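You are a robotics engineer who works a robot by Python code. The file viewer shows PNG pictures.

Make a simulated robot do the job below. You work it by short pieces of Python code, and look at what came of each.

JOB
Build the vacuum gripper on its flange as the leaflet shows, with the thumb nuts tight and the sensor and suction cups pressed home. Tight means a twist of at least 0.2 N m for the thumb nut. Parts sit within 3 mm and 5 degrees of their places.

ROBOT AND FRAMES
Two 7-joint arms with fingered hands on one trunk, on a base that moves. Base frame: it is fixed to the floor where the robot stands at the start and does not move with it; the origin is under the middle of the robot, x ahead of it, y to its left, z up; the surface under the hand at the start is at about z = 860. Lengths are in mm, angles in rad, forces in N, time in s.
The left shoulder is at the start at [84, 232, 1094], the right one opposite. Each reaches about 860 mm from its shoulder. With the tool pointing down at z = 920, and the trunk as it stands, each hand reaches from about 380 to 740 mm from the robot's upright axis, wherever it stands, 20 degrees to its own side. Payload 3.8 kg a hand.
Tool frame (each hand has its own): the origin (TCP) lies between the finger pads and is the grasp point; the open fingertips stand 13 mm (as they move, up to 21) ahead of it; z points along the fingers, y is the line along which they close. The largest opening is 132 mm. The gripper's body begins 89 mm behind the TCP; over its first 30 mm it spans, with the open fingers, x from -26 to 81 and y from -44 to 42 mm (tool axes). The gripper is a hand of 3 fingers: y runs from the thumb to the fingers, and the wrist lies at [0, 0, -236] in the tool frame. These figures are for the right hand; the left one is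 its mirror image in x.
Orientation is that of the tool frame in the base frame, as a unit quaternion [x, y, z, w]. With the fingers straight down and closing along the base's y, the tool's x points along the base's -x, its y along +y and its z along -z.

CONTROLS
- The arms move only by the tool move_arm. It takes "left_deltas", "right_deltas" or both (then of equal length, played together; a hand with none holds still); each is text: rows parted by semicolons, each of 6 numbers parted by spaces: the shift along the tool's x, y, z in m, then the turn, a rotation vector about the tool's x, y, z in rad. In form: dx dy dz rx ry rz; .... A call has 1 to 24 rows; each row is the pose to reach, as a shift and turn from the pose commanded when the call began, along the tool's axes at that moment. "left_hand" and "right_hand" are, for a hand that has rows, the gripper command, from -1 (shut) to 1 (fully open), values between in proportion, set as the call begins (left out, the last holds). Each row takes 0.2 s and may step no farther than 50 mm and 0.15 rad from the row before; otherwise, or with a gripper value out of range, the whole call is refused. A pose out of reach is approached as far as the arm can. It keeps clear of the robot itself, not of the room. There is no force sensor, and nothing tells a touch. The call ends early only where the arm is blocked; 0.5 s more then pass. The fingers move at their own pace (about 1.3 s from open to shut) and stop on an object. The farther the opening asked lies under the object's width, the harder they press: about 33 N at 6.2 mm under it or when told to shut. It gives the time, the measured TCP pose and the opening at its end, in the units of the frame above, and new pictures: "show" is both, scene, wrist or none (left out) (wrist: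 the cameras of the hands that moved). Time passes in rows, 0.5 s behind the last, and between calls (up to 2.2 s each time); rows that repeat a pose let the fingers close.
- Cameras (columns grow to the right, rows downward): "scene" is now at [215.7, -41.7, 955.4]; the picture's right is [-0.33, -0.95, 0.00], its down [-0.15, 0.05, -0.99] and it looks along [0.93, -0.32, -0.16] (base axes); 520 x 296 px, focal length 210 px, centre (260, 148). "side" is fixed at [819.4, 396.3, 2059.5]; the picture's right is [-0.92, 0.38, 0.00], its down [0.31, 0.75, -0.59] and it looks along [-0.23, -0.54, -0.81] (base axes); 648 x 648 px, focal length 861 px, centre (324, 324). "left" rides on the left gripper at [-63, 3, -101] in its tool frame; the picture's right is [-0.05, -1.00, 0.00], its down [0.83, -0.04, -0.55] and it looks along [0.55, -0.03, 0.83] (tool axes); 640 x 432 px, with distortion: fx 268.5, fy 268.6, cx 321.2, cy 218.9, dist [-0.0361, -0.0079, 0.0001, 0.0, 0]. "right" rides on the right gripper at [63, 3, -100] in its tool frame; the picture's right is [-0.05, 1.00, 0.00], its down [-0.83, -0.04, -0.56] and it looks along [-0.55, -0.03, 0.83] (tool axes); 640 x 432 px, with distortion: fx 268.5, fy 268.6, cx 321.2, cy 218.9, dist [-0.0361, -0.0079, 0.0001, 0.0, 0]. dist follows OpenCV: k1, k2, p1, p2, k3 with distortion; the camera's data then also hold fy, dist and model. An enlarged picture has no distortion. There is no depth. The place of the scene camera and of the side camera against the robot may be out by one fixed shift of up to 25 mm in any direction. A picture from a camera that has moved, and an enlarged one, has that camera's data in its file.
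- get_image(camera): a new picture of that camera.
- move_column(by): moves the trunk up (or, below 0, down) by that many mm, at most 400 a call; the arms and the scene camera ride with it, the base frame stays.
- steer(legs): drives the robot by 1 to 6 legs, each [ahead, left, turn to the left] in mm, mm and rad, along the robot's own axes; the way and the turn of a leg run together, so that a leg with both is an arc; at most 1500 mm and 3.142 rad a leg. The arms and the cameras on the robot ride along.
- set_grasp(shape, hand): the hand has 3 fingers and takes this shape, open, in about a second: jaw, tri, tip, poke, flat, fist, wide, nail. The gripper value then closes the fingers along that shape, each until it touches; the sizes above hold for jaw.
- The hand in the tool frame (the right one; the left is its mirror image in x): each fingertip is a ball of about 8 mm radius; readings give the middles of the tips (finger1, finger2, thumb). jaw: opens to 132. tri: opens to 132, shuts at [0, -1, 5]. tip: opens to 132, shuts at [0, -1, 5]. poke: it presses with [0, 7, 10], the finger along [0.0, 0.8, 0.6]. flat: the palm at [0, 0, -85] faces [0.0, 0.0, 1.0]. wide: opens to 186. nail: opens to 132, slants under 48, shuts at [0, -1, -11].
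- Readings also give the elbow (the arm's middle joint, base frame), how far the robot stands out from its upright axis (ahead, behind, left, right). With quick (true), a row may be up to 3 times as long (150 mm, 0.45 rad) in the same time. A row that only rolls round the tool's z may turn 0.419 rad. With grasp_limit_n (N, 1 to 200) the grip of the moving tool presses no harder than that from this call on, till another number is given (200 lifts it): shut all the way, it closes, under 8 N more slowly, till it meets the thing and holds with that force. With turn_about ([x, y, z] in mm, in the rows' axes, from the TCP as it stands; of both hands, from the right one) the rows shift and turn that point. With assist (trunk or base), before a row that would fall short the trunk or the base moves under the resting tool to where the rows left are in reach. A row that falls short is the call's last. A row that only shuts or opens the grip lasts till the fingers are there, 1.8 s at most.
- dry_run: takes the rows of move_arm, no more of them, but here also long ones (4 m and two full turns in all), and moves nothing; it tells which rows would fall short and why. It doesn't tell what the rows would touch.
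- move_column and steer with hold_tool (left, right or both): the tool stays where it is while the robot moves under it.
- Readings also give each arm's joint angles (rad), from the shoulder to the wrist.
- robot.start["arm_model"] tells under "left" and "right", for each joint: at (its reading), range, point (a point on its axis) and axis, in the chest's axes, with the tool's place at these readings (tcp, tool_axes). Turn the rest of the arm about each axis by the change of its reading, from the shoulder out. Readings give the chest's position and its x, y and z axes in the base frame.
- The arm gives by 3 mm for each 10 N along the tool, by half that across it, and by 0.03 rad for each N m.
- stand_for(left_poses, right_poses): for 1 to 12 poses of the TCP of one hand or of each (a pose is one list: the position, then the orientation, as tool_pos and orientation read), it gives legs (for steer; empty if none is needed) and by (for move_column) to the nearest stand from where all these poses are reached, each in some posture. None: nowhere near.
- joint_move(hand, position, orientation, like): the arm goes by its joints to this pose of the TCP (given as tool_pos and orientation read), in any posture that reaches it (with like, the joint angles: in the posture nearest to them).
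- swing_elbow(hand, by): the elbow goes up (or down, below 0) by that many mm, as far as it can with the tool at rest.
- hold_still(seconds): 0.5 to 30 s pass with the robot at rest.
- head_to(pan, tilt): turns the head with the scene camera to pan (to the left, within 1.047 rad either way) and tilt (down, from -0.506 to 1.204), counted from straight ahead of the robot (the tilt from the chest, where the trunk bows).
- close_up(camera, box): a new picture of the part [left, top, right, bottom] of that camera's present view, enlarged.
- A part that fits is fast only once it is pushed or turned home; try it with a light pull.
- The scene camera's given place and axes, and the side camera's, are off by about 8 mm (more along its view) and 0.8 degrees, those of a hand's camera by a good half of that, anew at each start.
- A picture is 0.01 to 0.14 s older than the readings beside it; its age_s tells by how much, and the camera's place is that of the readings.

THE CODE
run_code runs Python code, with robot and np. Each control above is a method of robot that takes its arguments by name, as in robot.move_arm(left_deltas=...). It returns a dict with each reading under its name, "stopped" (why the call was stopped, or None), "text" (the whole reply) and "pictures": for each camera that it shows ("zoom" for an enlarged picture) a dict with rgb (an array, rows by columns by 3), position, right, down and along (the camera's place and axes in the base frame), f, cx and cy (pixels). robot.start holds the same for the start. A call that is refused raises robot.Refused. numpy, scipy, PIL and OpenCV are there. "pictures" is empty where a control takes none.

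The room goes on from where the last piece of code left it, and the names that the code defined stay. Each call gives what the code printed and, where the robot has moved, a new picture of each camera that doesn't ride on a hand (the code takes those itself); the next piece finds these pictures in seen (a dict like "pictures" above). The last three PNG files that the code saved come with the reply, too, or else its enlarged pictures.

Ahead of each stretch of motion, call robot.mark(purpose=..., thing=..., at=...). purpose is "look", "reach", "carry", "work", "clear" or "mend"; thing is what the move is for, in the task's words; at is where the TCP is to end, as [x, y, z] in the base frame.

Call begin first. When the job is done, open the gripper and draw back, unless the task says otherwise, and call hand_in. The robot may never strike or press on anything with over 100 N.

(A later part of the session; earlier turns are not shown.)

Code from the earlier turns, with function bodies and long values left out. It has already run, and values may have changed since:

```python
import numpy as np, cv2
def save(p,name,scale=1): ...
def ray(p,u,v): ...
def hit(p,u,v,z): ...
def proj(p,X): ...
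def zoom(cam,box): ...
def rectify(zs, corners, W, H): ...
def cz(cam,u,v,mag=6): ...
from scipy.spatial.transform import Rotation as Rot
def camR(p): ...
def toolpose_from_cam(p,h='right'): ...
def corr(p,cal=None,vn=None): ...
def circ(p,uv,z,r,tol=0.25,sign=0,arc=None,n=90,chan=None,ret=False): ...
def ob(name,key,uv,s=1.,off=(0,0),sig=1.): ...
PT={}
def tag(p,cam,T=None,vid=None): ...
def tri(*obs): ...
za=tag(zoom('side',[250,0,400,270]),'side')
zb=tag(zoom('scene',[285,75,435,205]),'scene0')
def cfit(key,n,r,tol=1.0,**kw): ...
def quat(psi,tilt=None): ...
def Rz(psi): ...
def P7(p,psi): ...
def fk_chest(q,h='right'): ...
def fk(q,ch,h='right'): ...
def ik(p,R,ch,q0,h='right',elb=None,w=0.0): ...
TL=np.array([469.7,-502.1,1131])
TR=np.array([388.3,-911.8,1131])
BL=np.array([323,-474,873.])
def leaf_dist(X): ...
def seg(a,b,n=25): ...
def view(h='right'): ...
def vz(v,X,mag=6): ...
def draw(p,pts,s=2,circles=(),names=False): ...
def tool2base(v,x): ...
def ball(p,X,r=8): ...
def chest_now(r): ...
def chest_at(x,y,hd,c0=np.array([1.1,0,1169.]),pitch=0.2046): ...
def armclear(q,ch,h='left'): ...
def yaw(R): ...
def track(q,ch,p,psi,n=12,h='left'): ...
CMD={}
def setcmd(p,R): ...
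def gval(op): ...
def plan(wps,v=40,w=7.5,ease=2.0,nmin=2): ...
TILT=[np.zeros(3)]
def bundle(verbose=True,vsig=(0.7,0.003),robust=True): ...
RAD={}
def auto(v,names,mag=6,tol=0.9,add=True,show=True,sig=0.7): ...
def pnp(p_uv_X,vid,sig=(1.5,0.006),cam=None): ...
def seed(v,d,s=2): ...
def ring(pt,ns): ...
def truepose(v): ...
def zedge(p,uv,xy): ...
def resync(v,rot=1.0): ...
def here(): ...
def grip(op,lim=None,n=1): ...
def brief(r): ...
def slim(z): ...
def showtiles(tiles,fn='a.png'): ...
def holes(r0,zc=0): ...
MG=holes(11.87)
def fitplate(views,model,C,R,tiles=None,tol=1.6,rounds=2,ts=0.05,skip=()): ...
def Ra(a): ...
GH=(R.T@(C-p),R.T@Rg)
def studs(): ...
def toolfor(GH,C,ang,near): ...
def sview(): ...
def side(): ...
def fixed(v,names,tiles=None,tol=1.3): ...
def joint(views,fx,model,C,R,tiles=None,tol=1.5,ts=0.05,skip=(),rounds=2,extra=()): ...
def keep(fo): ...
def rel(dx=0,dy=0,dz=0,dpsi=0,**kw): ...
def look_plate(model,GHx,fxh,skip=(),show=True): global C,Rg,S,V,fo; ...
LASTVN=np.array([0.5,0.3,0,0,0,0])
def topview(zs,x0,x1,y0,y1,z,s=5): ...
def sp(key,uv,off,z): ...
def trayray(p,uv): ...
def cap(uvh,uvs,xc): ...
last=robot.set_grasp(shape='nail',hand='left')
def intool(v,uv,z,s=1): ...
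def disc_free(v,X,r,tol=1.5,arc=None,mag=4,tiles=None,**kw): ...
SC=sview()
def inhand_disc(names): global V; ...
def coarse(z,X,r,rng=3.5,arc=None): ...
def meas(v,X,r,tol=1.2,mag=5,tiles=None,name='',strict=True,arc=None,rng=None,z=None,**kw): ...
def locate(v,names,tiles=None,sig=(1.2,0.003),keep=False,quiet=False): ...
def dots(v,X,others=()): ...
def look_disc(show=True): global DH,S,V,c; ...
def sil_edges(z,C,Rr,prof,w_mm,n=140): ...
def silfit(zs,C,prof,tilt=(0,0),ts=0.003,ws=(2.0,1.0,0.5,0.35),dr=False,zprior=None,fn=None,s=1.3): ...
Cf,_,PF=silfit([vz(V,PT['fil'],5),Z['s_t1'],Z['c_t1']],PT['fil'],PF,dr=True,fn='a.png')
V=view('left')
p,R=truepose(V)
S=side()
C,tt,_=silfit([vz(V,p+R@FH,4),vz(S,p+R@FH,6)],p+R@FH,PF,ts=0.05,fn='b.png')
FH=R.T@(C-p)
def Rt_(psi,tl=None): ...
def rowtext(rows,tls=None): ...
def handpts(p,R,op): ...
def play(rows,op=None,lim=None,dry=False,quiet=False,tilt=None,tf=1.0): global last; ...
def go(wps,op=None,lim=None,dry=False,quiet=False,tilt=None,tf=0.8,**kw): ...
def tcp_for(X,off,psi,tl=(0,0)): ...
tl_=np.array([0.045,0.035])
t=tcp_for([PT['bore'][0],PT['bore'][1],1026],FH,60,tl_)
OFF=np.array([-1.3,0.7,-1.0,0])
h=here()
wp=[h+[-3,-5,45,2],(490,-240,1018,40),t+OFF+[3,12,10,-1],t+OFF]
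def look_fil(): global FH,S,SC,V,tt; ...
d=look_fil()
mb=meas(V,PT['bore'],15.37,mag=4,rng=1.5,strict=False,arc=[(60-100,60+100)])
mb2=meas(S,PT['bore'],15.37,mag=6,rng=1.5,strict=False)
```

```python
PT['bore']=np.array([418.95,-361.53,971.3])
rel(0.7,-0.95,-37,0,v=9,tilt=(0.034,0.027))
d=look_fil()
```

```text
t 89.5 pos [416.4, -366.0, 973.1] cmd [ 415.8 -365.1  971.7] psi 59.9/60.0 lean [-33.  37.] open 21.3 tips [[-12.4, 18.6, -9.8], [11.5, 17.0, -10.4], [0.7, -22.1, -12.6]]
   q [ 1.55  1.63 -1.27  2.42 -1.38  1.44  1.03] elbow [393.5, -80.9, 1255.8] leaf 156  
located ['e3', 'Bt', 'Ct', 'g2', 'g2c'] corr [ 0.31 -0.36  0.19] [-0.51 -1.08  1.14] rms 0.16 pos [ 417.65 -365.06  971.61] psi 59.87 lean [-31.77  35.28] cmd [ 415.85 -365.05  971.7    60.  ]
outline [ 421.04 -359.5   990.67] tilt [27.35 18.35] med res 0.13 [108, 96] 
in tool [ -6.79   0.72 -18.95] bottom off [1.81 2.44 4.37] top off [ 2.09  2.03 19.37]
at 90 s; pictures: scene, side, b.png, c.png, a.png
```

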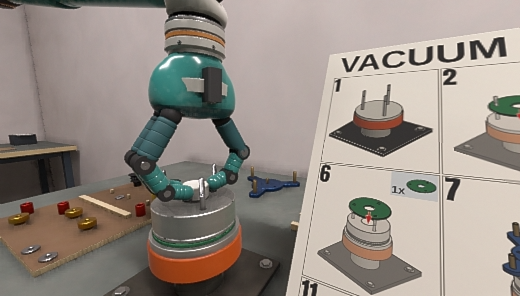

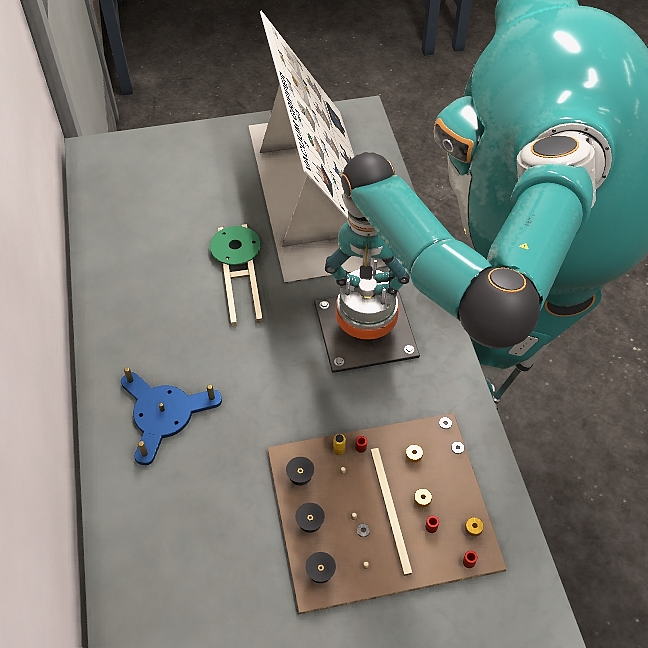

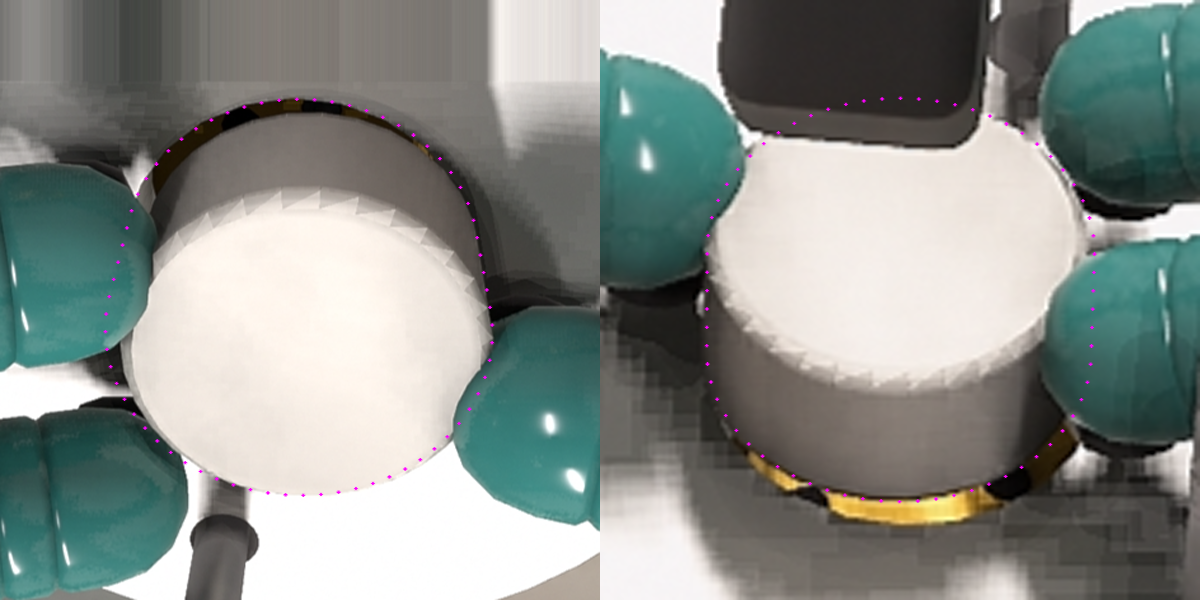

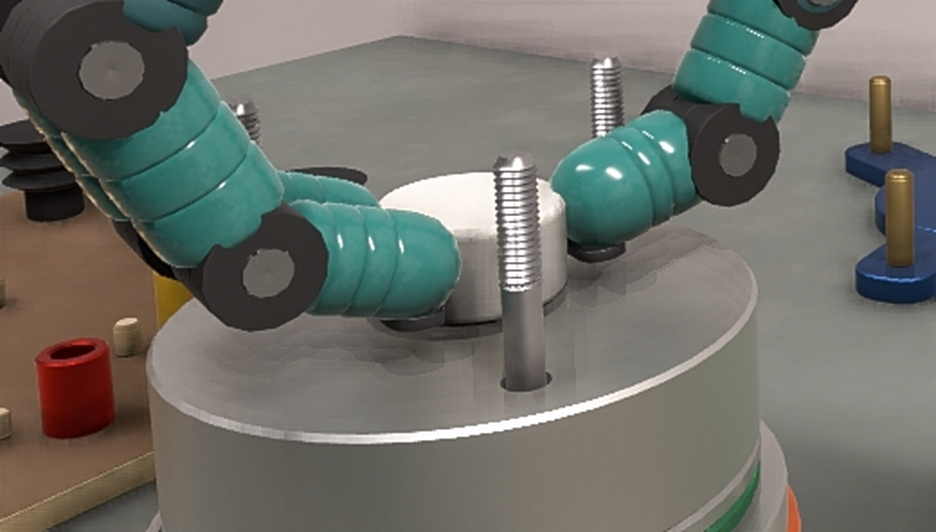

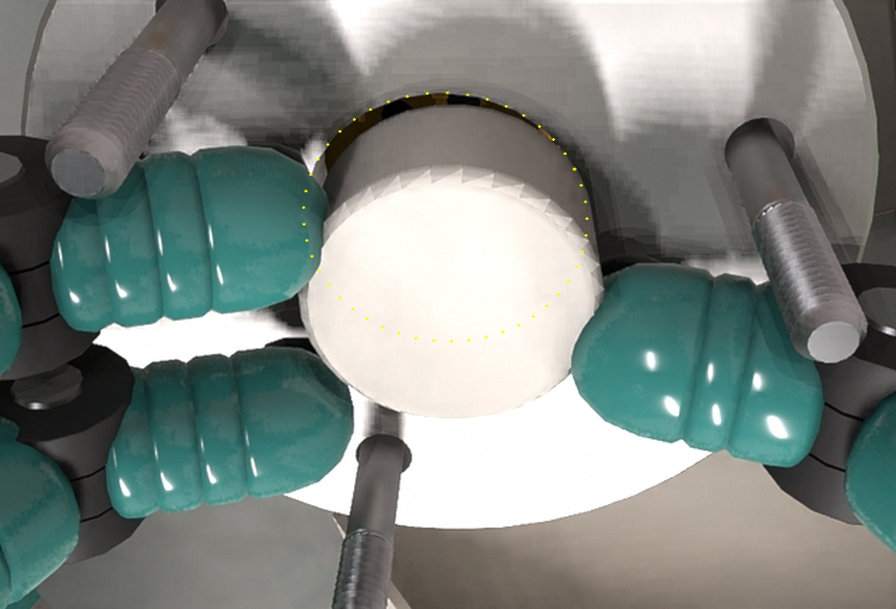

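```python
FH=np.array([-4.56,0.25,-16.36])
h=here(); play([h+[-0.9,0,-0.6,0],h+[-1.0,0,-2.5,0],h+[-1.0,0,-4.8,0]])
V=view('left'); locate(V,['e3','Bt','Ct','g2','g2a','g2c']); p,R=truepose(V); print('top off',p+R@FH-PT['bore'])
SC=sview(); save(vz(SC,PT['bore']+[0,0,8],4),'c.png',1.8); save(draw(vz(V,p+R@FH,3),[],1.4,[(PT['bore'],15.37)]),'a.png')
```

```text
t 90.6 pos [415.6, -367.5, 967.9] cmd [ 414.8 -365.1  966.9] psi 59.9/60.0 lean [-31.  33.] open 21.6 tips [[-12.3, 18.7, -11.4], [11.5, 17.0, -10.4], [0.7, -22.1, -12.6]]
   q [ 1.57  1.62 -1.32  2.43 -1.4   1.42  1.03] elbow [390.7, -79.6, 1256.2] leaf 154  
located ['e3', 'Bt', 'Ct', 'g2'] corr [-0.18 -0.28  0.81] [-1.5   1.5  -1.56] rms 0.19 pos [ 416.3  -365.91  966.63] psi 59.87 lean [-30.5   33.91] cmd [ 414.85 -365.05  966.9    60.  ]
top off [-0.07 -0.86 11.75]
at 91 s; pictures: scene, side, c.png, a.png
```

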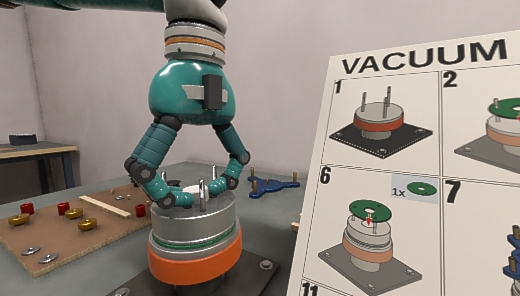

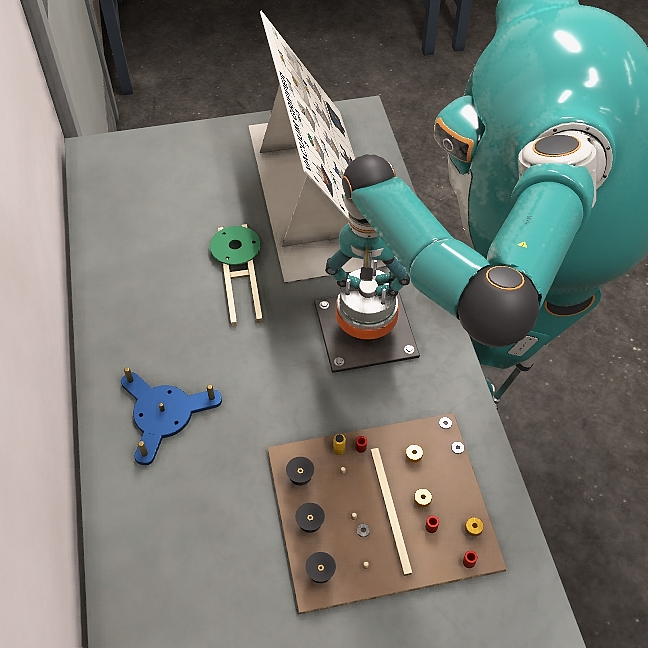

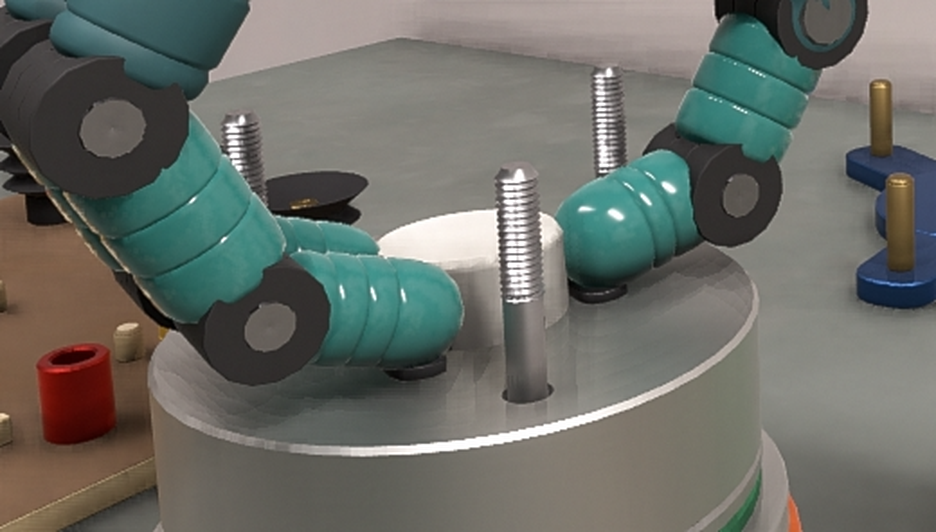

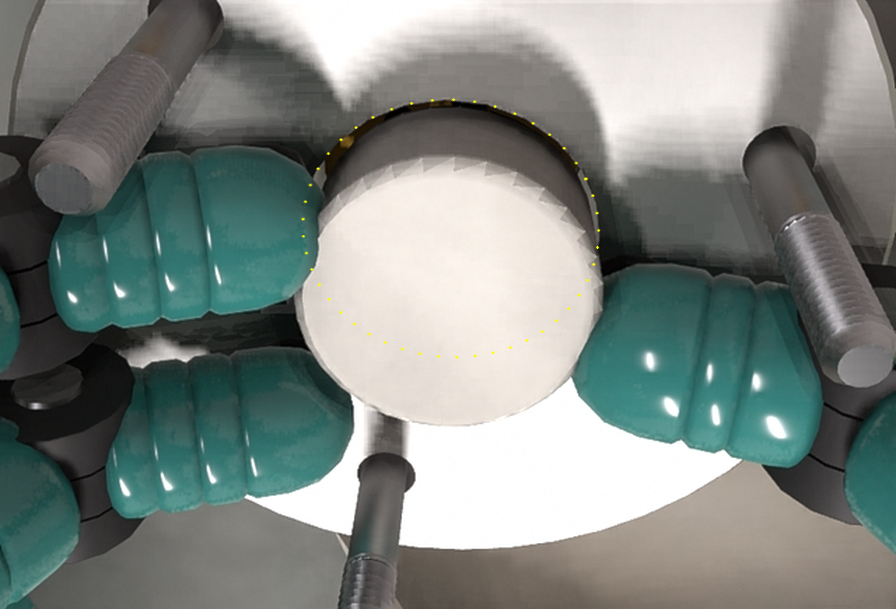

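```python
S=side()
ax=np.array([-np.sin(np.radians(60)),np.cos(np.radians(60))])*0.10
X=p+R@FH+[0.2,0.3,0.3]
C,tt,_=silfit([vz(V,X,4),vz(S,X,6)],X,PF,tilt=ax,ts=0.1,ws=(0.7,0.5,0.35),fn='b.png')
B=C+Rot.from_rotvec([*tt,0]).as_matrix()@[0,0,-15]; print('bottom off',B-PT['bore'],'top off',C-PT['bore'])
save(draw(vz(SC,PT['bore']+[0,0,6],6),[],2.4),'c.png')
```

```text
outline [ 419.11 -361.24  984.1 ] tilt [-100.35   23.25] med res 0.09 [105, 96] 
bottom off [-0.19 -1.21 -2.12] top off [ 0.16  0.29 12.8 ]
at 91 s; pictures: b.png, c.png
```

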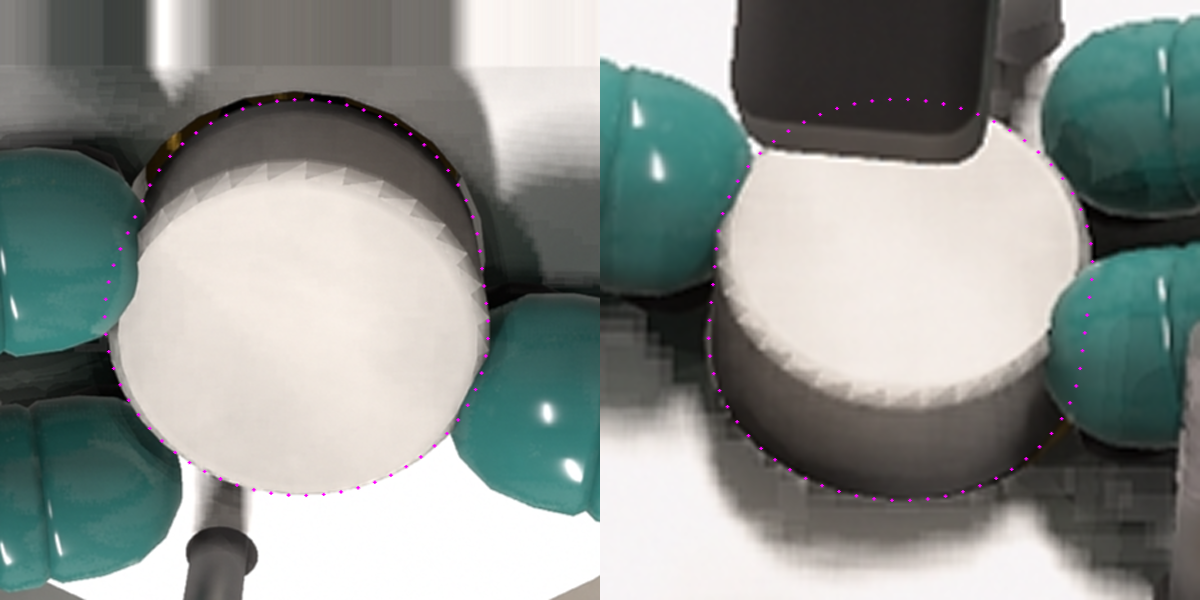

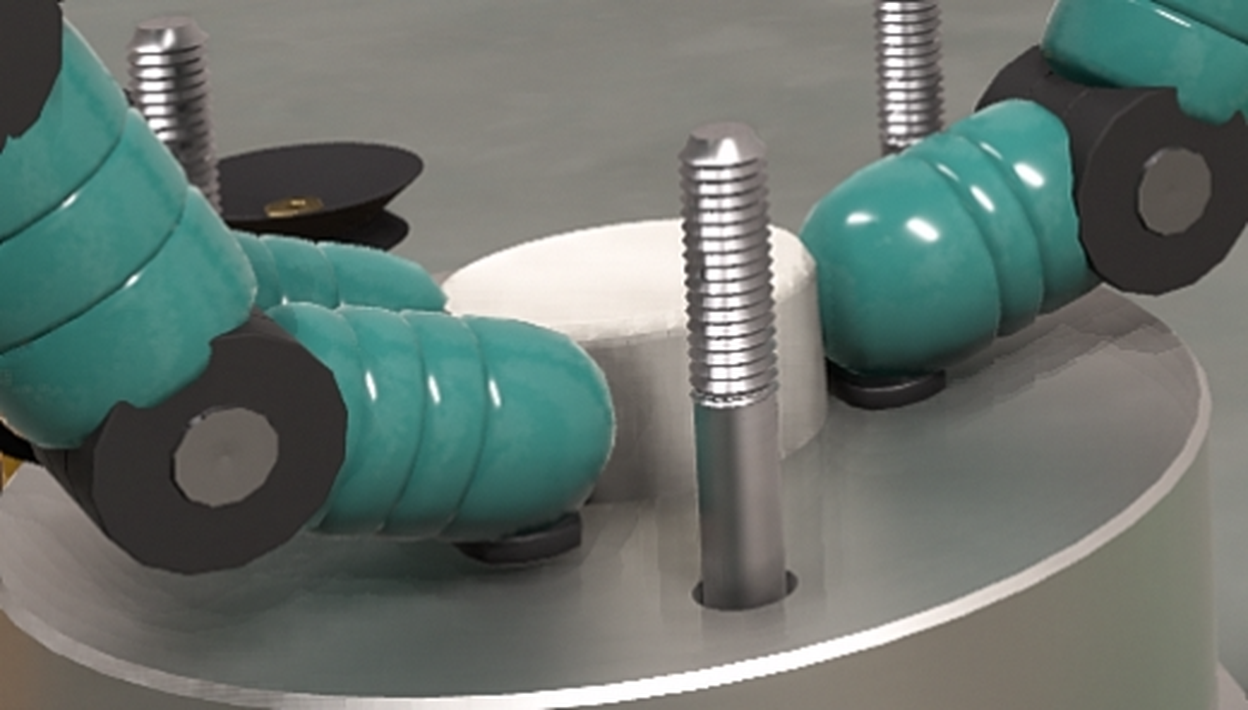

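```python
robot.mark(purpose='mend',thing='white filter',at=[416.5,-364.7,966.6])
h=here(); play([h+[0.2,0.7,0.2,0],h+[0.25,1.3,0.2,0]])
V=view('left'); locate(V,['e3','Bt','Ct','g2','g2a','g2c']); p2,R2=truepose(V); S=side(); X=C+p2-p
C2,tt2,_=silfit([vz(V,X,4),vz(S,X,6)],X,PF,tilt=tt,ts=0.1,ws=(0.5,0.4,0.3),fn='b.png')
B=C2+Rot.from_rotvec([*tt2,0]).as_matrix()@[0,0,-15]; print('bottom off',B-PT['bore'],'top off',C2-PT['bore'])
```

```text
t 91.1 pos [415.7, -367.2, 967.9] cmd [ 415.1 -363.8  967.1] psi 59.9/60.0 lean [-31.  33.] open 21.6 tips [[-12.3, 18.7, -11.4], [11.5, 17.0, -10.4], [0.7, -22.1, -12.6]]
   q [ 1.57  1.62 -1.32  2.43 -1.4   1.42  1.03] elbow [389.6, -83.1, 1257.0] leaf 154  
located ['e3', 'Bt', 'Ct', 'g2', 'g2c'] corr [-0.07 -0.34  0.83] [-1.54  1.13 -1.72] rms 0.12 pos [ 416.43 -365.58  966.65] psi 59.85 lean [-29.87  33.63] cmd [ 415.1  -363.75  967.1    60.  ]
outline [ 419.37 -360.62  985.29] tilt [-61.89 -13.47] med res 0.08 [113, 93] 
bottom off [ 0.62 -0.02 -0.98] top off [ 0.42  0.91 13.99]
at 91 s; pictures: scene, side, b.png
```

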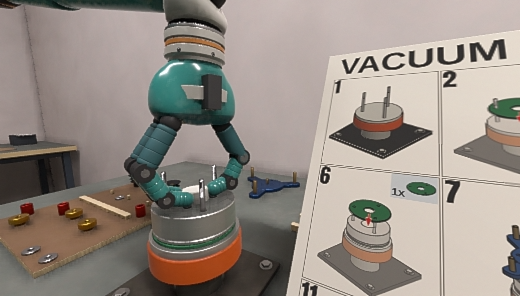

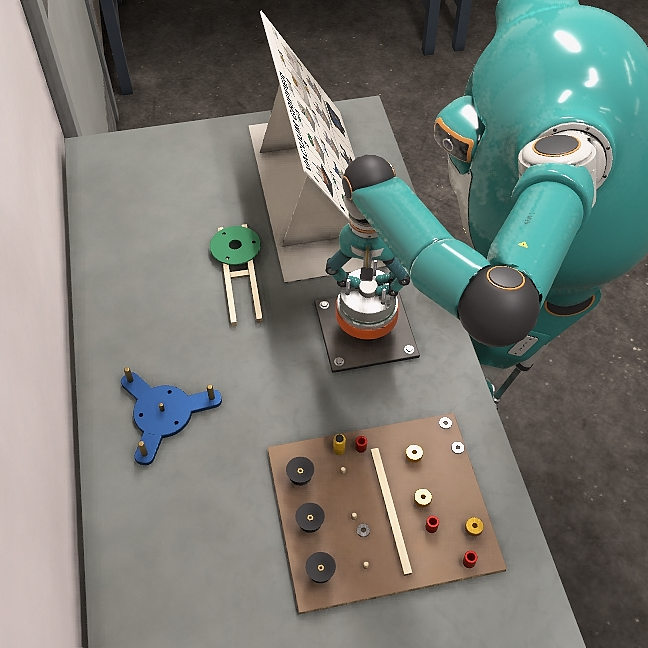

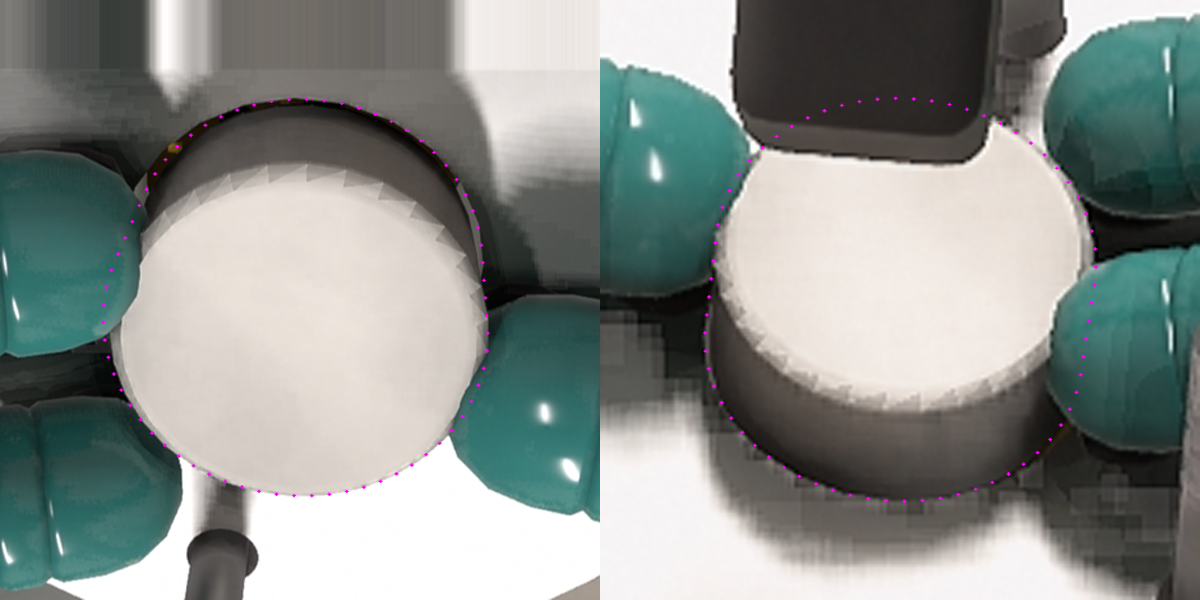

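```python
h=here(); play([h+[0.1,0.9,0.2,0]]*2)
V=view('left'); locate(V,['e3','Bt','Ct','g2','g2a','g2c']); p3,R3=truepose(V); print('moved',p3-p)
save(draw(vz(V,C,3),[],1.4,[(PT['bore'],15.37)]),'a.png'); SC=sview(); save(vz(SC,PT['bore']+[0,0,6],6),'c.png',1.8)
```

```text
t 91.6 pos [413.9, -366.4, 967.3] cmd [ 415.2 -362.9  967.3] psi 59.9/60.0 lean [-31.  33.] open 21.3 tips [[-12.1, 18.6, -9.8], [11.5, 17.0, -10.4], [0.7, -22.1, -12.6]]
   q [ 1.57  1.63 -1.32  2.43 -1.4   1.41  1.03] elbow [388.6, -84.7, 1257.6] leaf 154  
located ['e3', 'Bt', 'Ct', 'g2c'] corr [ 0.29 -0.13 -0.54] [ 0.06 -1.1   1.52] rms 0.12 pos [ 416.19 -364.66  966.75] psi 59.86 lean [-30.08  33.46] cmd [ 415.2  -362.85  967.3    60.  ]
moved [-0.12  1.24  0.12]
at 92 s; pictures: scene, side, a.png, c.png
```

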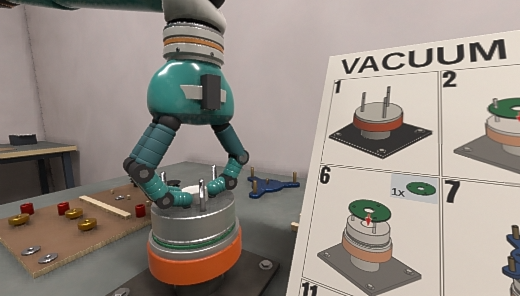

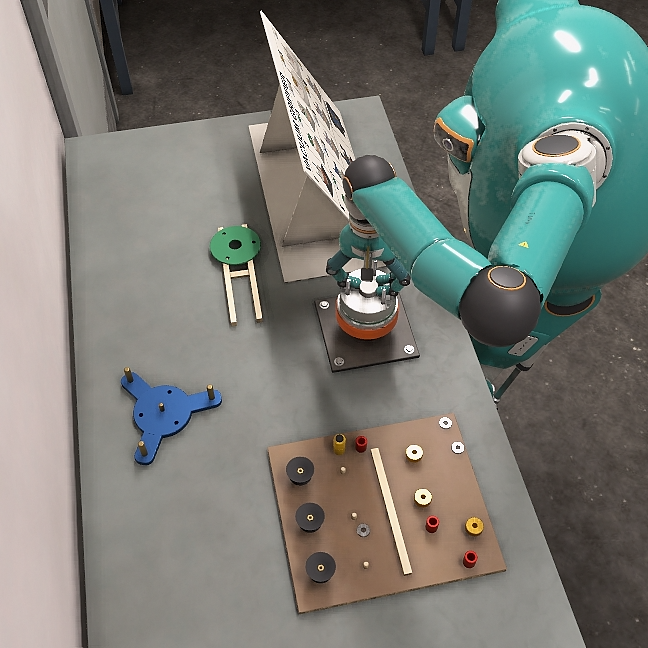

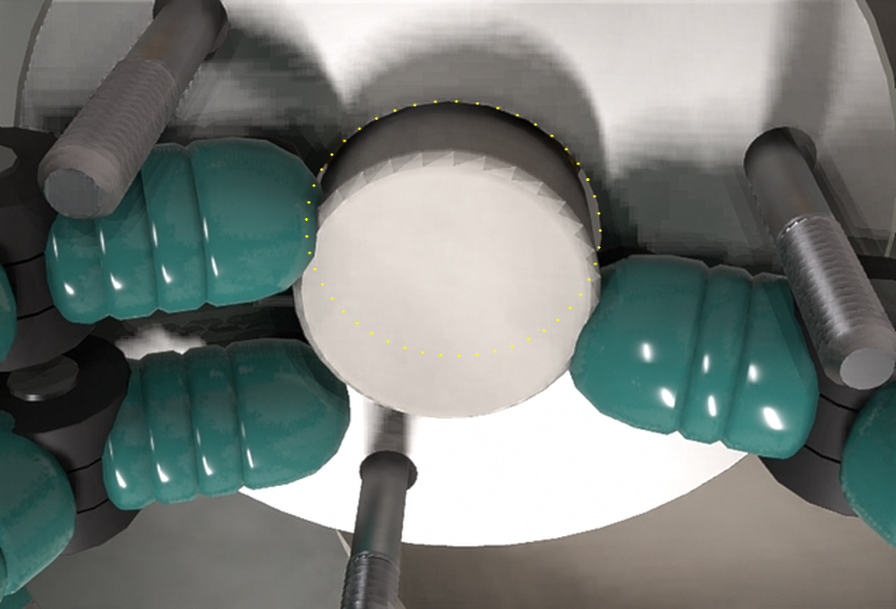

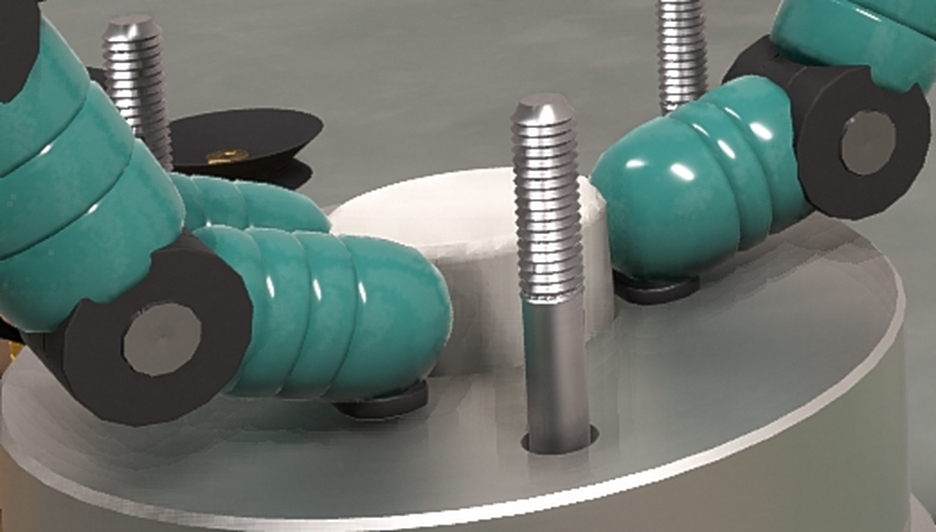

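```python
robot.mark(purpose='clear',thing='white filter',at=[416,-365,1015])
grip(33)
V=view('left'); S=side(); save(vz(V,PT['bore'],3),'a.png',1.4); SC=sview(); save(vz(SC,PT['bore']+[0,0,6],6),'c.png',1.8)
```

```text
t 92.8 pos [413.9, -366.3, 967.3] cmd [ 415.2 -362.9  967.3] psi 59.9/60.0 lean [-31.  33.] open 31.0 tips [[-11.8, 23.9, -9.8], [12.1, 21.8, -11.0], [0.2, -26.9, -12.0]]
   q [ 1.57  1.63 -1.32  2.43 -1.4   1.42  1.03] elbow [388.6, -84.7, 1257.6] leaf 154
at 93 s; pictures: scene, side, a.png, c.png
```

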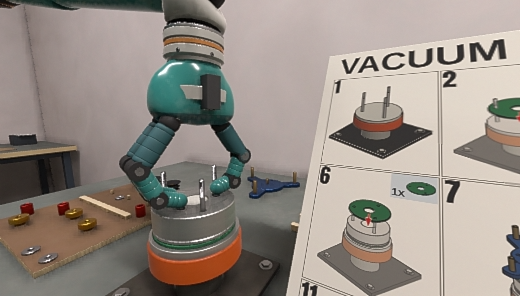

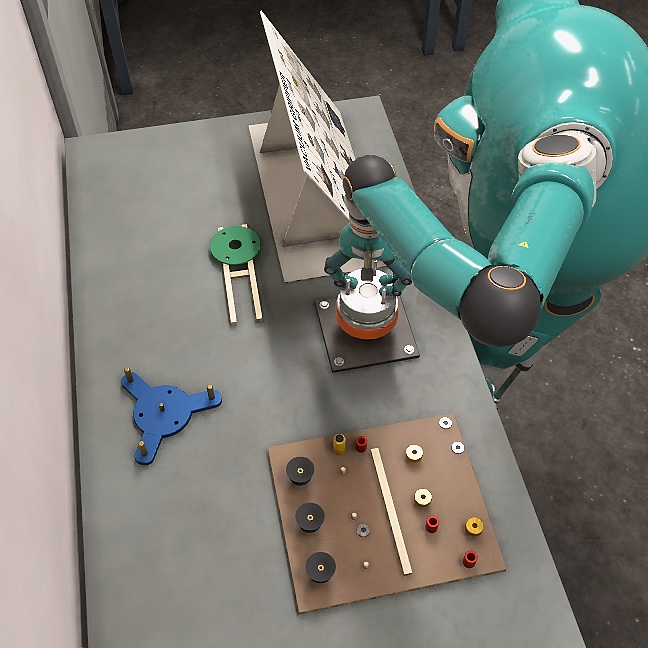

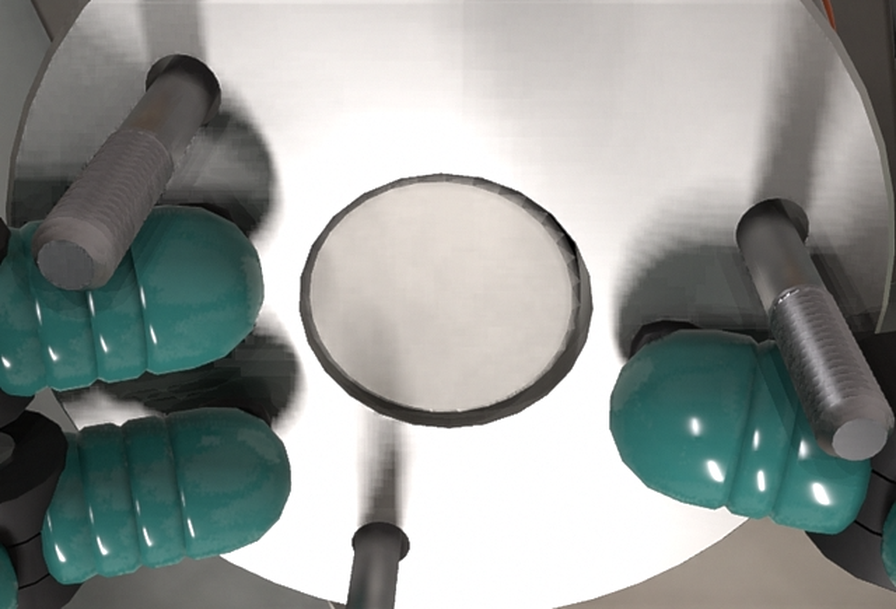

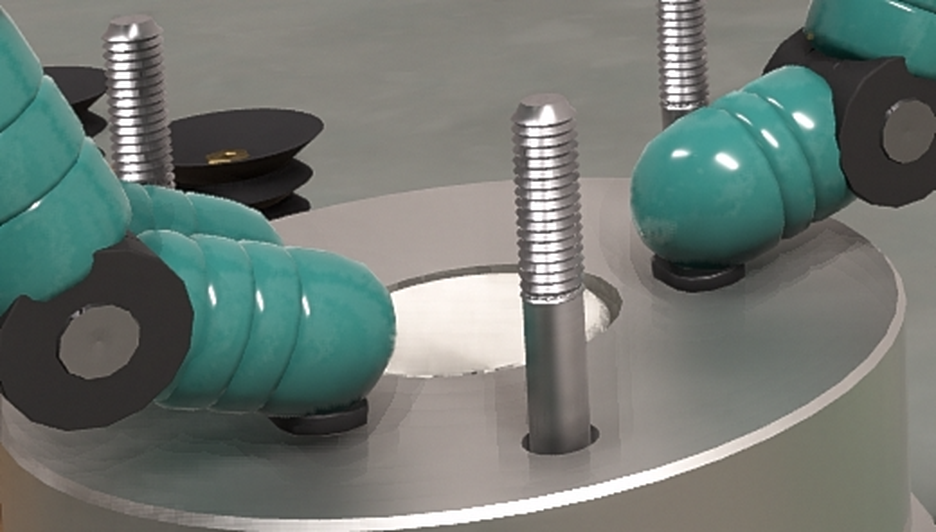

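```python
locate(V,['e3','Bt','Ct','g2','g2a','g2c'],quiet=True)
m=meas(V,PT['bore']-[0,0,1],13.4,mag=4,rng=1.5,strict=False); m2=meas(S,PT['bore']-[0,0,1],13.4,mag=6,rng=1.5,strict=False); print(m['C'],m['r'],m2['C'],m2['r'])
# refresh the leaflet's corner in the present calibration
for n,a,b in [('TL',(412,617),(200,28)),('TR',(255,40),(595,120)),('BL',(717,950),(458,565))]:
    globals()[n]=tri((za,np.array(a)/1.5),(zb,np.array(b)/2)); print(n,globals()[n])
ch=chest_now(last); g=PT['g2']; q=np.array([1.61,1.05,-1.53,1.57,-1.49,1.27,1.04])
for z_ in (1060,1100,1140,1180,1220,1260,1300):
    qq,e=ik(np.r_[g[:2],876],Rz(77),ch,q,'left',elb=np.array([470,-350,z_]),w=0.05); P,R,pts,_=fk(qq,ch,'left')
    print(z_,'err %.1f'%e,qq,pts[3].round(),'clear %.0f'%armclear(qq,ch))
qq,e,el=track(q,ch,np.r_[g[:2],876],77); print(qq,el,armclear(qq,ch))
save(draw(S,[TL,TR,BL],1),'a.png')
```

```text
[ 418.35 -361.54  970.3 ] 13.71329607674978 [ 418.42 -361.32  970.3 ] 13.814609248103677
TL [ 469.45 -502.21 1126.49]
TR [ 389.55 -914.37 1126.74]
BL [ 321.94 -475.12  866.81]
1060 err 0.0 [ 1.27  0.55 -0.79  1.35 -2.04  1.79  1.07] [ 459. -341. 1062.] clear 60
1100 err 0.1 [ 1.37  0.64 -1.    1.36 -1.86  1.65  1.12] [ 472. -332. 1097.] clear 59
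1140 err 0.1 [ 1.51  0.7  -1.25  1.36 -1.68  1.49  1.15] [ 480. -331. 1140.] clear 59
1180 err 0.0 [ 1.67  0.73 -1.52  1.36 -1.49  1.32  1.16] [ 482. -338. 1184.] clear 62
1220 err 0.0 [ 1.81  0.72 -1.76  1.36 -1.32  1.17  1.13] [ 478. -351. 1221.] clear 67
1260 err 0.1 [ 1.92  0.69 -1.96  1.36 -1.16  1.06  1.08] [ 471. -367. 1249.] clear 71
1300 err 0.1 [ 2.    0.65 -2.1   1.36 -1.02  0.97  1.03] [ 463. -382. 1268.] clear 75
[ 1.67  0.73 -1.53  1.36 -1.48  1.32  1.16] [ 482.03 -338.03 1185.11] 62.19016714553862
at 93 s; pictures: a.png
```

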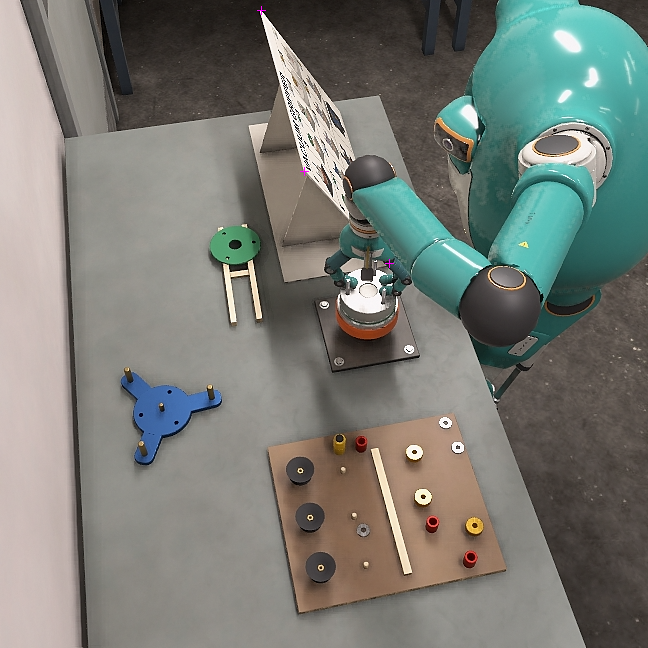

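```python
print(CMD,TILT)
from PIL import Image
Image.fromarray(np.zeros((8,8,3),np.uint8)).save('a.png')
```

```text
{'p': array([ 415.2 , -362.85,  967.3 ]), 'R': array([[-0.5 , -0.87, -0.03],
       [-0.87,  0.5 ,  0.03],
       [-0.02,  0.04, -1.  ]]), 'psi': np.float64(59.99999999999999), 'open': 33} [array([0.03, 0.03, 0.  ])]
at 93 s; pictures: a.png
```

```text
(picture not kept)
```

```python
Image.fromarray(np.zeros((8,8,3),np.uint8)).save('a.png')
```

```text
at 93 s; pictures: a.png
```

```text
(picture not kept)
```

```python
for k in PT: print(k,PT[k],RAD.get(k))
print(MG, GH, LASTVN)
print({k:v for k,v in last.items() if k not in('pictures','text')})
Image.fromarray(np.zeros((8,8,3),np.uint8)).save('a.png')
```

```text
At [ 395.95 -387.87 1004.55] 2.05
Ab [ 395.96 -387.89  939.46] None
Bt [ 451.55 -368.47 1004.55] 2.05
Bb [ 451.57 -368.48  939.47] None
Ct [ 406.94 -330.02 1004.55] 2.05
Cb [ 406.96 -330.03  939.46] None
b1 [ 466.2  -432.19  872.92] None
b2 [ 488.56 -314.41  872.92] None
b3 [ 370.44 -292.03  872.93] None
b4 [ 348.04 -409.82  872.92] None
g1a [ 557.96 -491.38  877.45] 3.5
g1b [ 601.32 -531.23  877.44] 3.5
g1c [ 614.16 -473.76  877.44] 3.5
g1 [ 591.15 -498.82  877.44] 11.85
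g2a [ 531.82 -608.49  877.45] 3.5
g2b [ 575.16 -648.36  877.44] 3.5
g2c [ 588.01 -590.88  877.44] 3.5
g2 [ 565.   -615.95  877.44] 11.85
ma [ 692.04 -524.91  889.48] 3.5
mb [ 750.1  -534.75  889.49] 3.5
mc [ 729.58 -479.55  889.49] 3.5
m [ 723.91 -513.07  889.48] 15.3
pa [ 704.06 -328.6   904.19] None
pb [ 815.96 -410.16  904.19] None
pc [ 830.91 -272.46  904.18] None
p0 [ 783.77 -337.1   887.21] None
ha [ 763.77 -364.53  871.58] 3.5
hb [ 817.64 -340.72  871.58] 3.5
hc [ 770.1  -305.98  871.58] 3.5
sen [ 552.2  -163.92  909.75] None
sl1 [ 519.35 -155.12  892.  ] 6.0
cup1 [ 625.14 -140.3   905.19] 20.9
fil [ 578.88 -120.38  885.51] None
peg2 [575.1  -55.11 879.85] None
w1 [ 379.89 -142.64  874.04] 4.0
w2 [382.21 -96.87 874.04] 4.0
n1 [ 451.14 -109.81  886.08] 4.0
n2 [471.36 -39.53 886.07] 4.0
cup2 [639.06 -66.57 905.2 ] 20.9
cup3 [652.99   6.95 905.2 ] 20.9
w3 [570.78 -30.55 874.02] 4.0
peg3 [588.95  18.38 879.84] None
val [570.39  46.68 878.08] 14.35
sl2 [477.01   2.57 892.  ] 6.0
sl3 [451.29  69.81 892.  ] 6.0
n3 [422.67  29.14 886.07] 4.0
e1 [ 465.99 -432.37  870.01] 8.4
e2 [ 488.39 -314.45  870.01] 8.4
e3 [ 370.55 -292.17  870.  ] 8.4
e4 [ 348.15 -409.89  870.01] 8.4
F [ 418.81 -362.31  939.55] 49.4
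bore [ 418.95 -361.53  971.3 ] 15.37
body [ 418.82 -361.15  971.4 ] 45.15
[(array([34.,  0.,  0.]), 3.53), (array([-17.  ,  29.44,   0.  ]), 3.53), (array([-17.  , -29.44,   0.  ]), 3.53), (array([0, 0, 0]), 11.87)] (array([ 0.43, -2.03,  0.35]), array([[-0.87, -0.49,  0.01],
       [-0.49,  0.87, -0.  ],
       [-0.  , -0.  , -1.  ]])) [0.5 0.3 0.  0.  0.  0. ]
{'stopped': None, 'clock': 92.8, 'left_tool_pos': [413.9, -366.3, 967.3], 'left_orientation': [-0.499, 0.866, 0.022, -0.005], 'left_opening': 31.0, 'left_shape': 'nail', 'left_fingertips': [[-11.8, 23.9, -9.8], [12.1, 21.8, -11.0], [0.2, -26.9, -12.0]], 'left_joint angles': [1.571, 1.628, -1.321, 2.428, -1.398, 1.415, 1.031], 'left_elbow': [388.6, -84.7, 1257.6], 'right_tool_pos': [188.3, -1050.7, 1218.3], 'right_orientation': [0.206, 0.978, 0.0, -0.001], 'right_opening': 132.0, 'right_shape': 'jaw', 'right_fingertips': [[12.6, 74.2, 4.8], [-12.2, 73.9, 5.3], [-0.1, -75.0, 3.2]], 'right_joint angles': [0.145, 2.525, 0.019, 1.492, -0.621, 1.588, 1.583], 'right_elbow': [-79.5, -920.2, 1426.9], "left joints allow a turn about the tool's z of": [4.014, -1.92], 'trunk travel left (down, up)': [-465.0, 16.0], 'robot x, y, heading': [27.6, -498.6, -0.413], 'stands out': [406.0, 280.0, 598.0, 527.0], 'chest position': [25.3, -497.0, 1170.4], 'chest axes': [[0.8969, -0.3961, -0.1965], [0.404, 0.9148, 0.0], [0.1798, -0.0794, 0.9805]], 'head pan, tilt': [0.749, 0.152]}
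at 93 s; pictures: a.png
```

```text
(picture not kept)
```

```python
robot.mark(purpose='clear',thing='filter',at=[416,-362,1030])
go([(415.5,-362.8,1000,60),(417,-363,1032,60)],tilt=(0,0),v=30)
last=robot.set_grasp(shape='jaw',hand='left'); CMD['open']=132; brief(last)
wps=[(480,-385,1035,63),(575,-455,1000,70),(590,-520,955,75),(568,-606,925,77)]
go(wps,op=106,dry=True)
q=np.array(last['left_joint angles']); ch=chest_now(last)
for x in plan(wps):
    q,e,el=track(q,ch,x[:3],x[3],n=3); print(x.round(0),'%.1f'%e,el.round(0),'%.0f'%armclear(q,ch),'%.0f'%leaf_dist(handpts(x[:3],Rz(x[3]),106)).min())
S=side(); save(S,'a.png')
```

```text
t 94.3 pos [415.6, -364.9, 1032.1] cmd [ 417. -363. 1032.] psi 60.0/60.0 lean [-2.  3.] open 32.4 tips [[-11.8, 23.9, -9.8], [12.2, 24.6, -11.5], [0.2, -26.2, -12.1]]
   q [ 1.68  1.7  -1.2   2.41 -1.23  1.51  0.99] elbow [372.9, -70.6, 1276.8] leaf 204  
t 95.2 pos [415.4, -364.9, 1032.0] cmd [ 417. -363. 1032.] psi 60.0/60.0 lean [-3.  5.] open 129.9 tips [[-11.8, 73.2, 5.8], [12.5, 73.6, 5.9], [-0.2, -73.8, 3.8]]
   q [ 1.68  1.7  -1.2   2.41 -1.23  1.51  0.99] elbow [372.5, -68.0, 1278.4] leaf 204  
12 rows; hand to leaflet 57 every row is in reach
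[ 426. -365. 1033.   60.] 0.0 [ 372.  -71. 1276.] 203 83
[ 452. -373. 1035.   62.] 0.0 [ 384.  -82. 1273.] 194 79
[ 486. -388. 1035.   63.] 0.0 [ 403. -101. 1267.] 185 63
[ 518. -405. 1029.   65.] 0.0 [ 421. -122. 1260.] 176 62
[ 547. -424. 1018.   67.] 0.0 [ 438. -146. 1251.] 169 57
[ 571. -448. 1004.   69.] 0.0 [ 454. -173. 1241.] 162 71
[ 583. -477.  984.   72.] 0.0 [ 466. -202. 1230.] 149 72
[ 589. -506.  963.   74.] 0.0 [ 475. -230. 1218.] 133 77
[ 589. -539.  946.   76.] 0.0 [ 481. -261. 1207.] 116 81
[ 581. -573.  934.   77.] 0.0 [ 484. -291. 1199.] 98 81
[ 572. -598.  927.   77.] 0.0 [ 484. -314. 1194.] 85 76
[ 568. -606.  925.   77.] 0.0 [ 484. -321. 1193.] 81 74
at 95 s; pictures: scene, side, a.png
```

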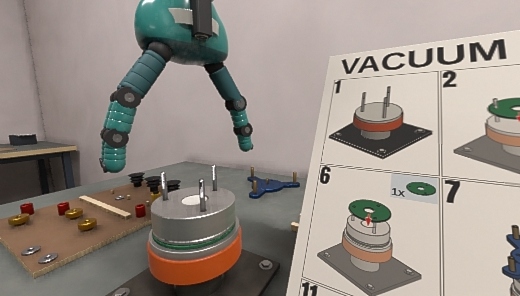

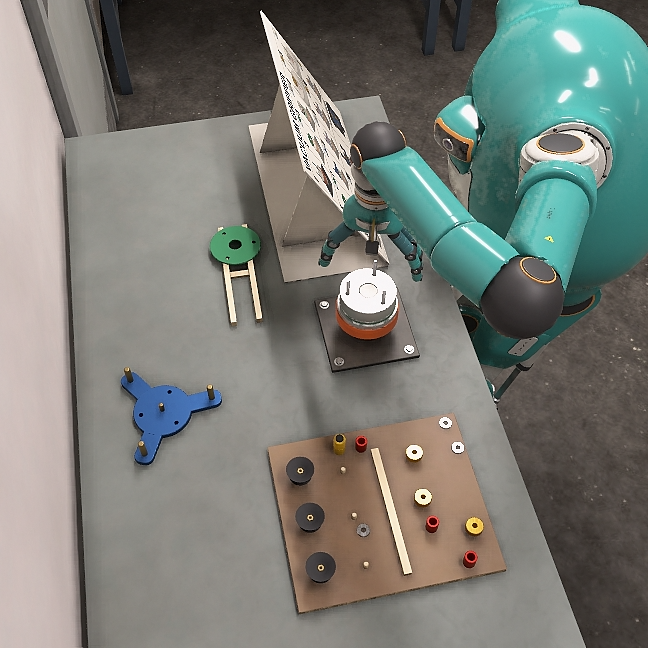

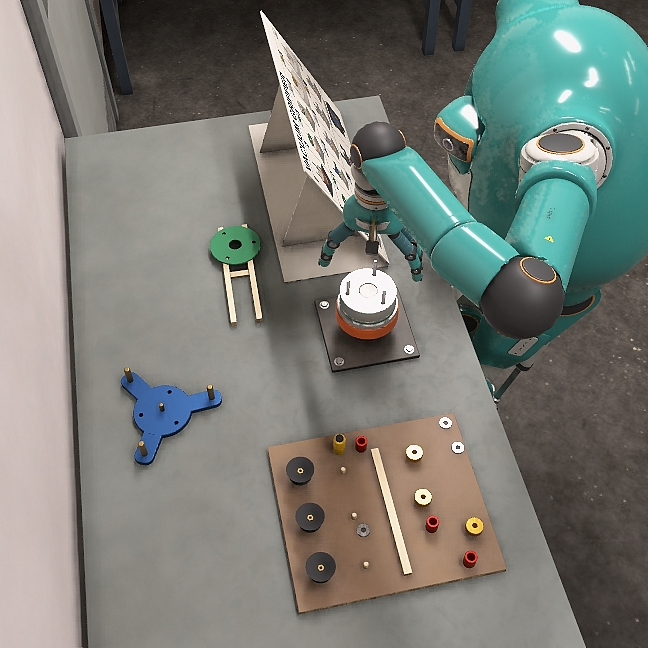

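```python
z=robot.close_up(camera='side',box=[190,150,350,310])['pictures']['zoom']; z=tag(z,'side'); 
g=PT['g2']; u=np.array([np.cos(np.radians(167)),np.sin(np.radians(167)),0])
save(draw(z,[g+u*53,g+u*69,g+u*69-[0,0,13],g+u*90+[0,0,50],g-u*53],1.5,[(g,46)]),'a.png')
Sc=corr(S)
for uv,zz in [((283,281),864),((249,126),864),((285,244),866),((261,151),866)]:
    X=hit(Sc,*uv,zz); print(uv,X,'along u',(X-g)@u,'across',(X-g)@np.array([-u[1],u[0],0]))
```

```text
(283, 281) [ 511.7  -513.67  864.  ] along u 74.93920969725237 across -87.6669083306625
(249, 126) [ 431.1  -920.88  864.  ] along u 61.87311102724666 across 327.23243597756823
(285, 244) [ 477.89 -591.8   866.  ] along u 90.30272075023048 across -3.932324048516291
(261, 151) [ 434.32 -839.76  866.  ] along u 76.97932986742099 across 247.46711396660683
at 95 s; pictures: a.png
```

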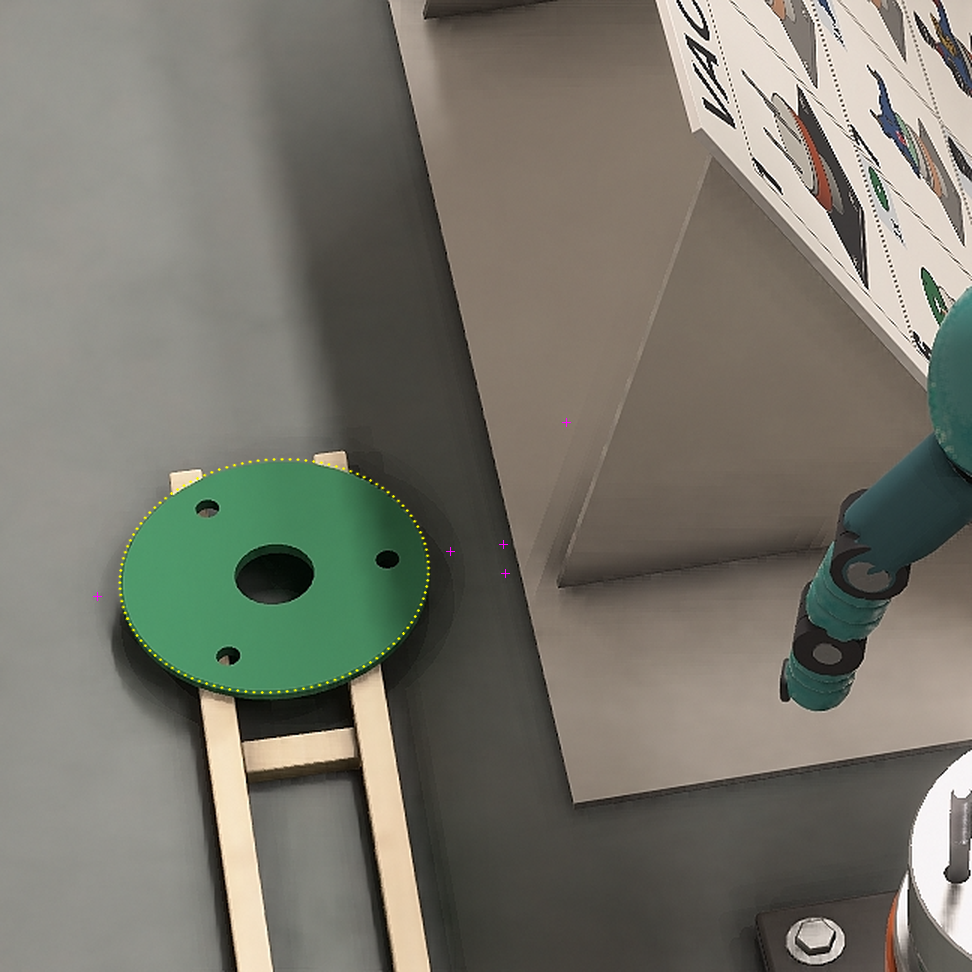

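```python
robot.mark(purpose='reach',thing='second gasket',at=[565,-616,877])
wps=[(480,-385,1035,63),(575,-455,1000,70),(589,-520,955,75),(572,-595,922,77),(565.5,-614,903,77)]
go(wps,op=104)
V=view('left'); 
save(draw(V,['g2','g2a','g2b','g2c'],2,[(PT['g2'],46)]),'a.png')
tl=[]; locate(V,['g2','g2a','g2b','g2c'],tl); showtiles(tl,'b.png')
```

```text
t 98.0 pos [564.3, -616.9, 904.3] cmd [ 565.5 -614.   903. ] psi 76.8/77.0 lean [0. 3.] open 102.1 tips [[-12.0, 59.9, 5.3], [11.3, 60.2, 5.2], [0.0, -61.0, 4.6]]
   q [ 1.66  0.75 -1.41  1.39 -1.52  1.43  1.17] elbow [483.5, -331.9, 1183.5] leaf 69  
located ['g2', 'g2a', 'g2b', 'g2c'] corr [ 0.08 -0.96  1.57] [-0.78 -0.29  0.79] rms 0.21 pos [ 564.68 -615.2   904.37] psi 76.85 lean [0.85 2.08] cmd [ 565.5 -614.   903.    77. ]
at 98 s; pictures: scene, side, a.png, b.png
```

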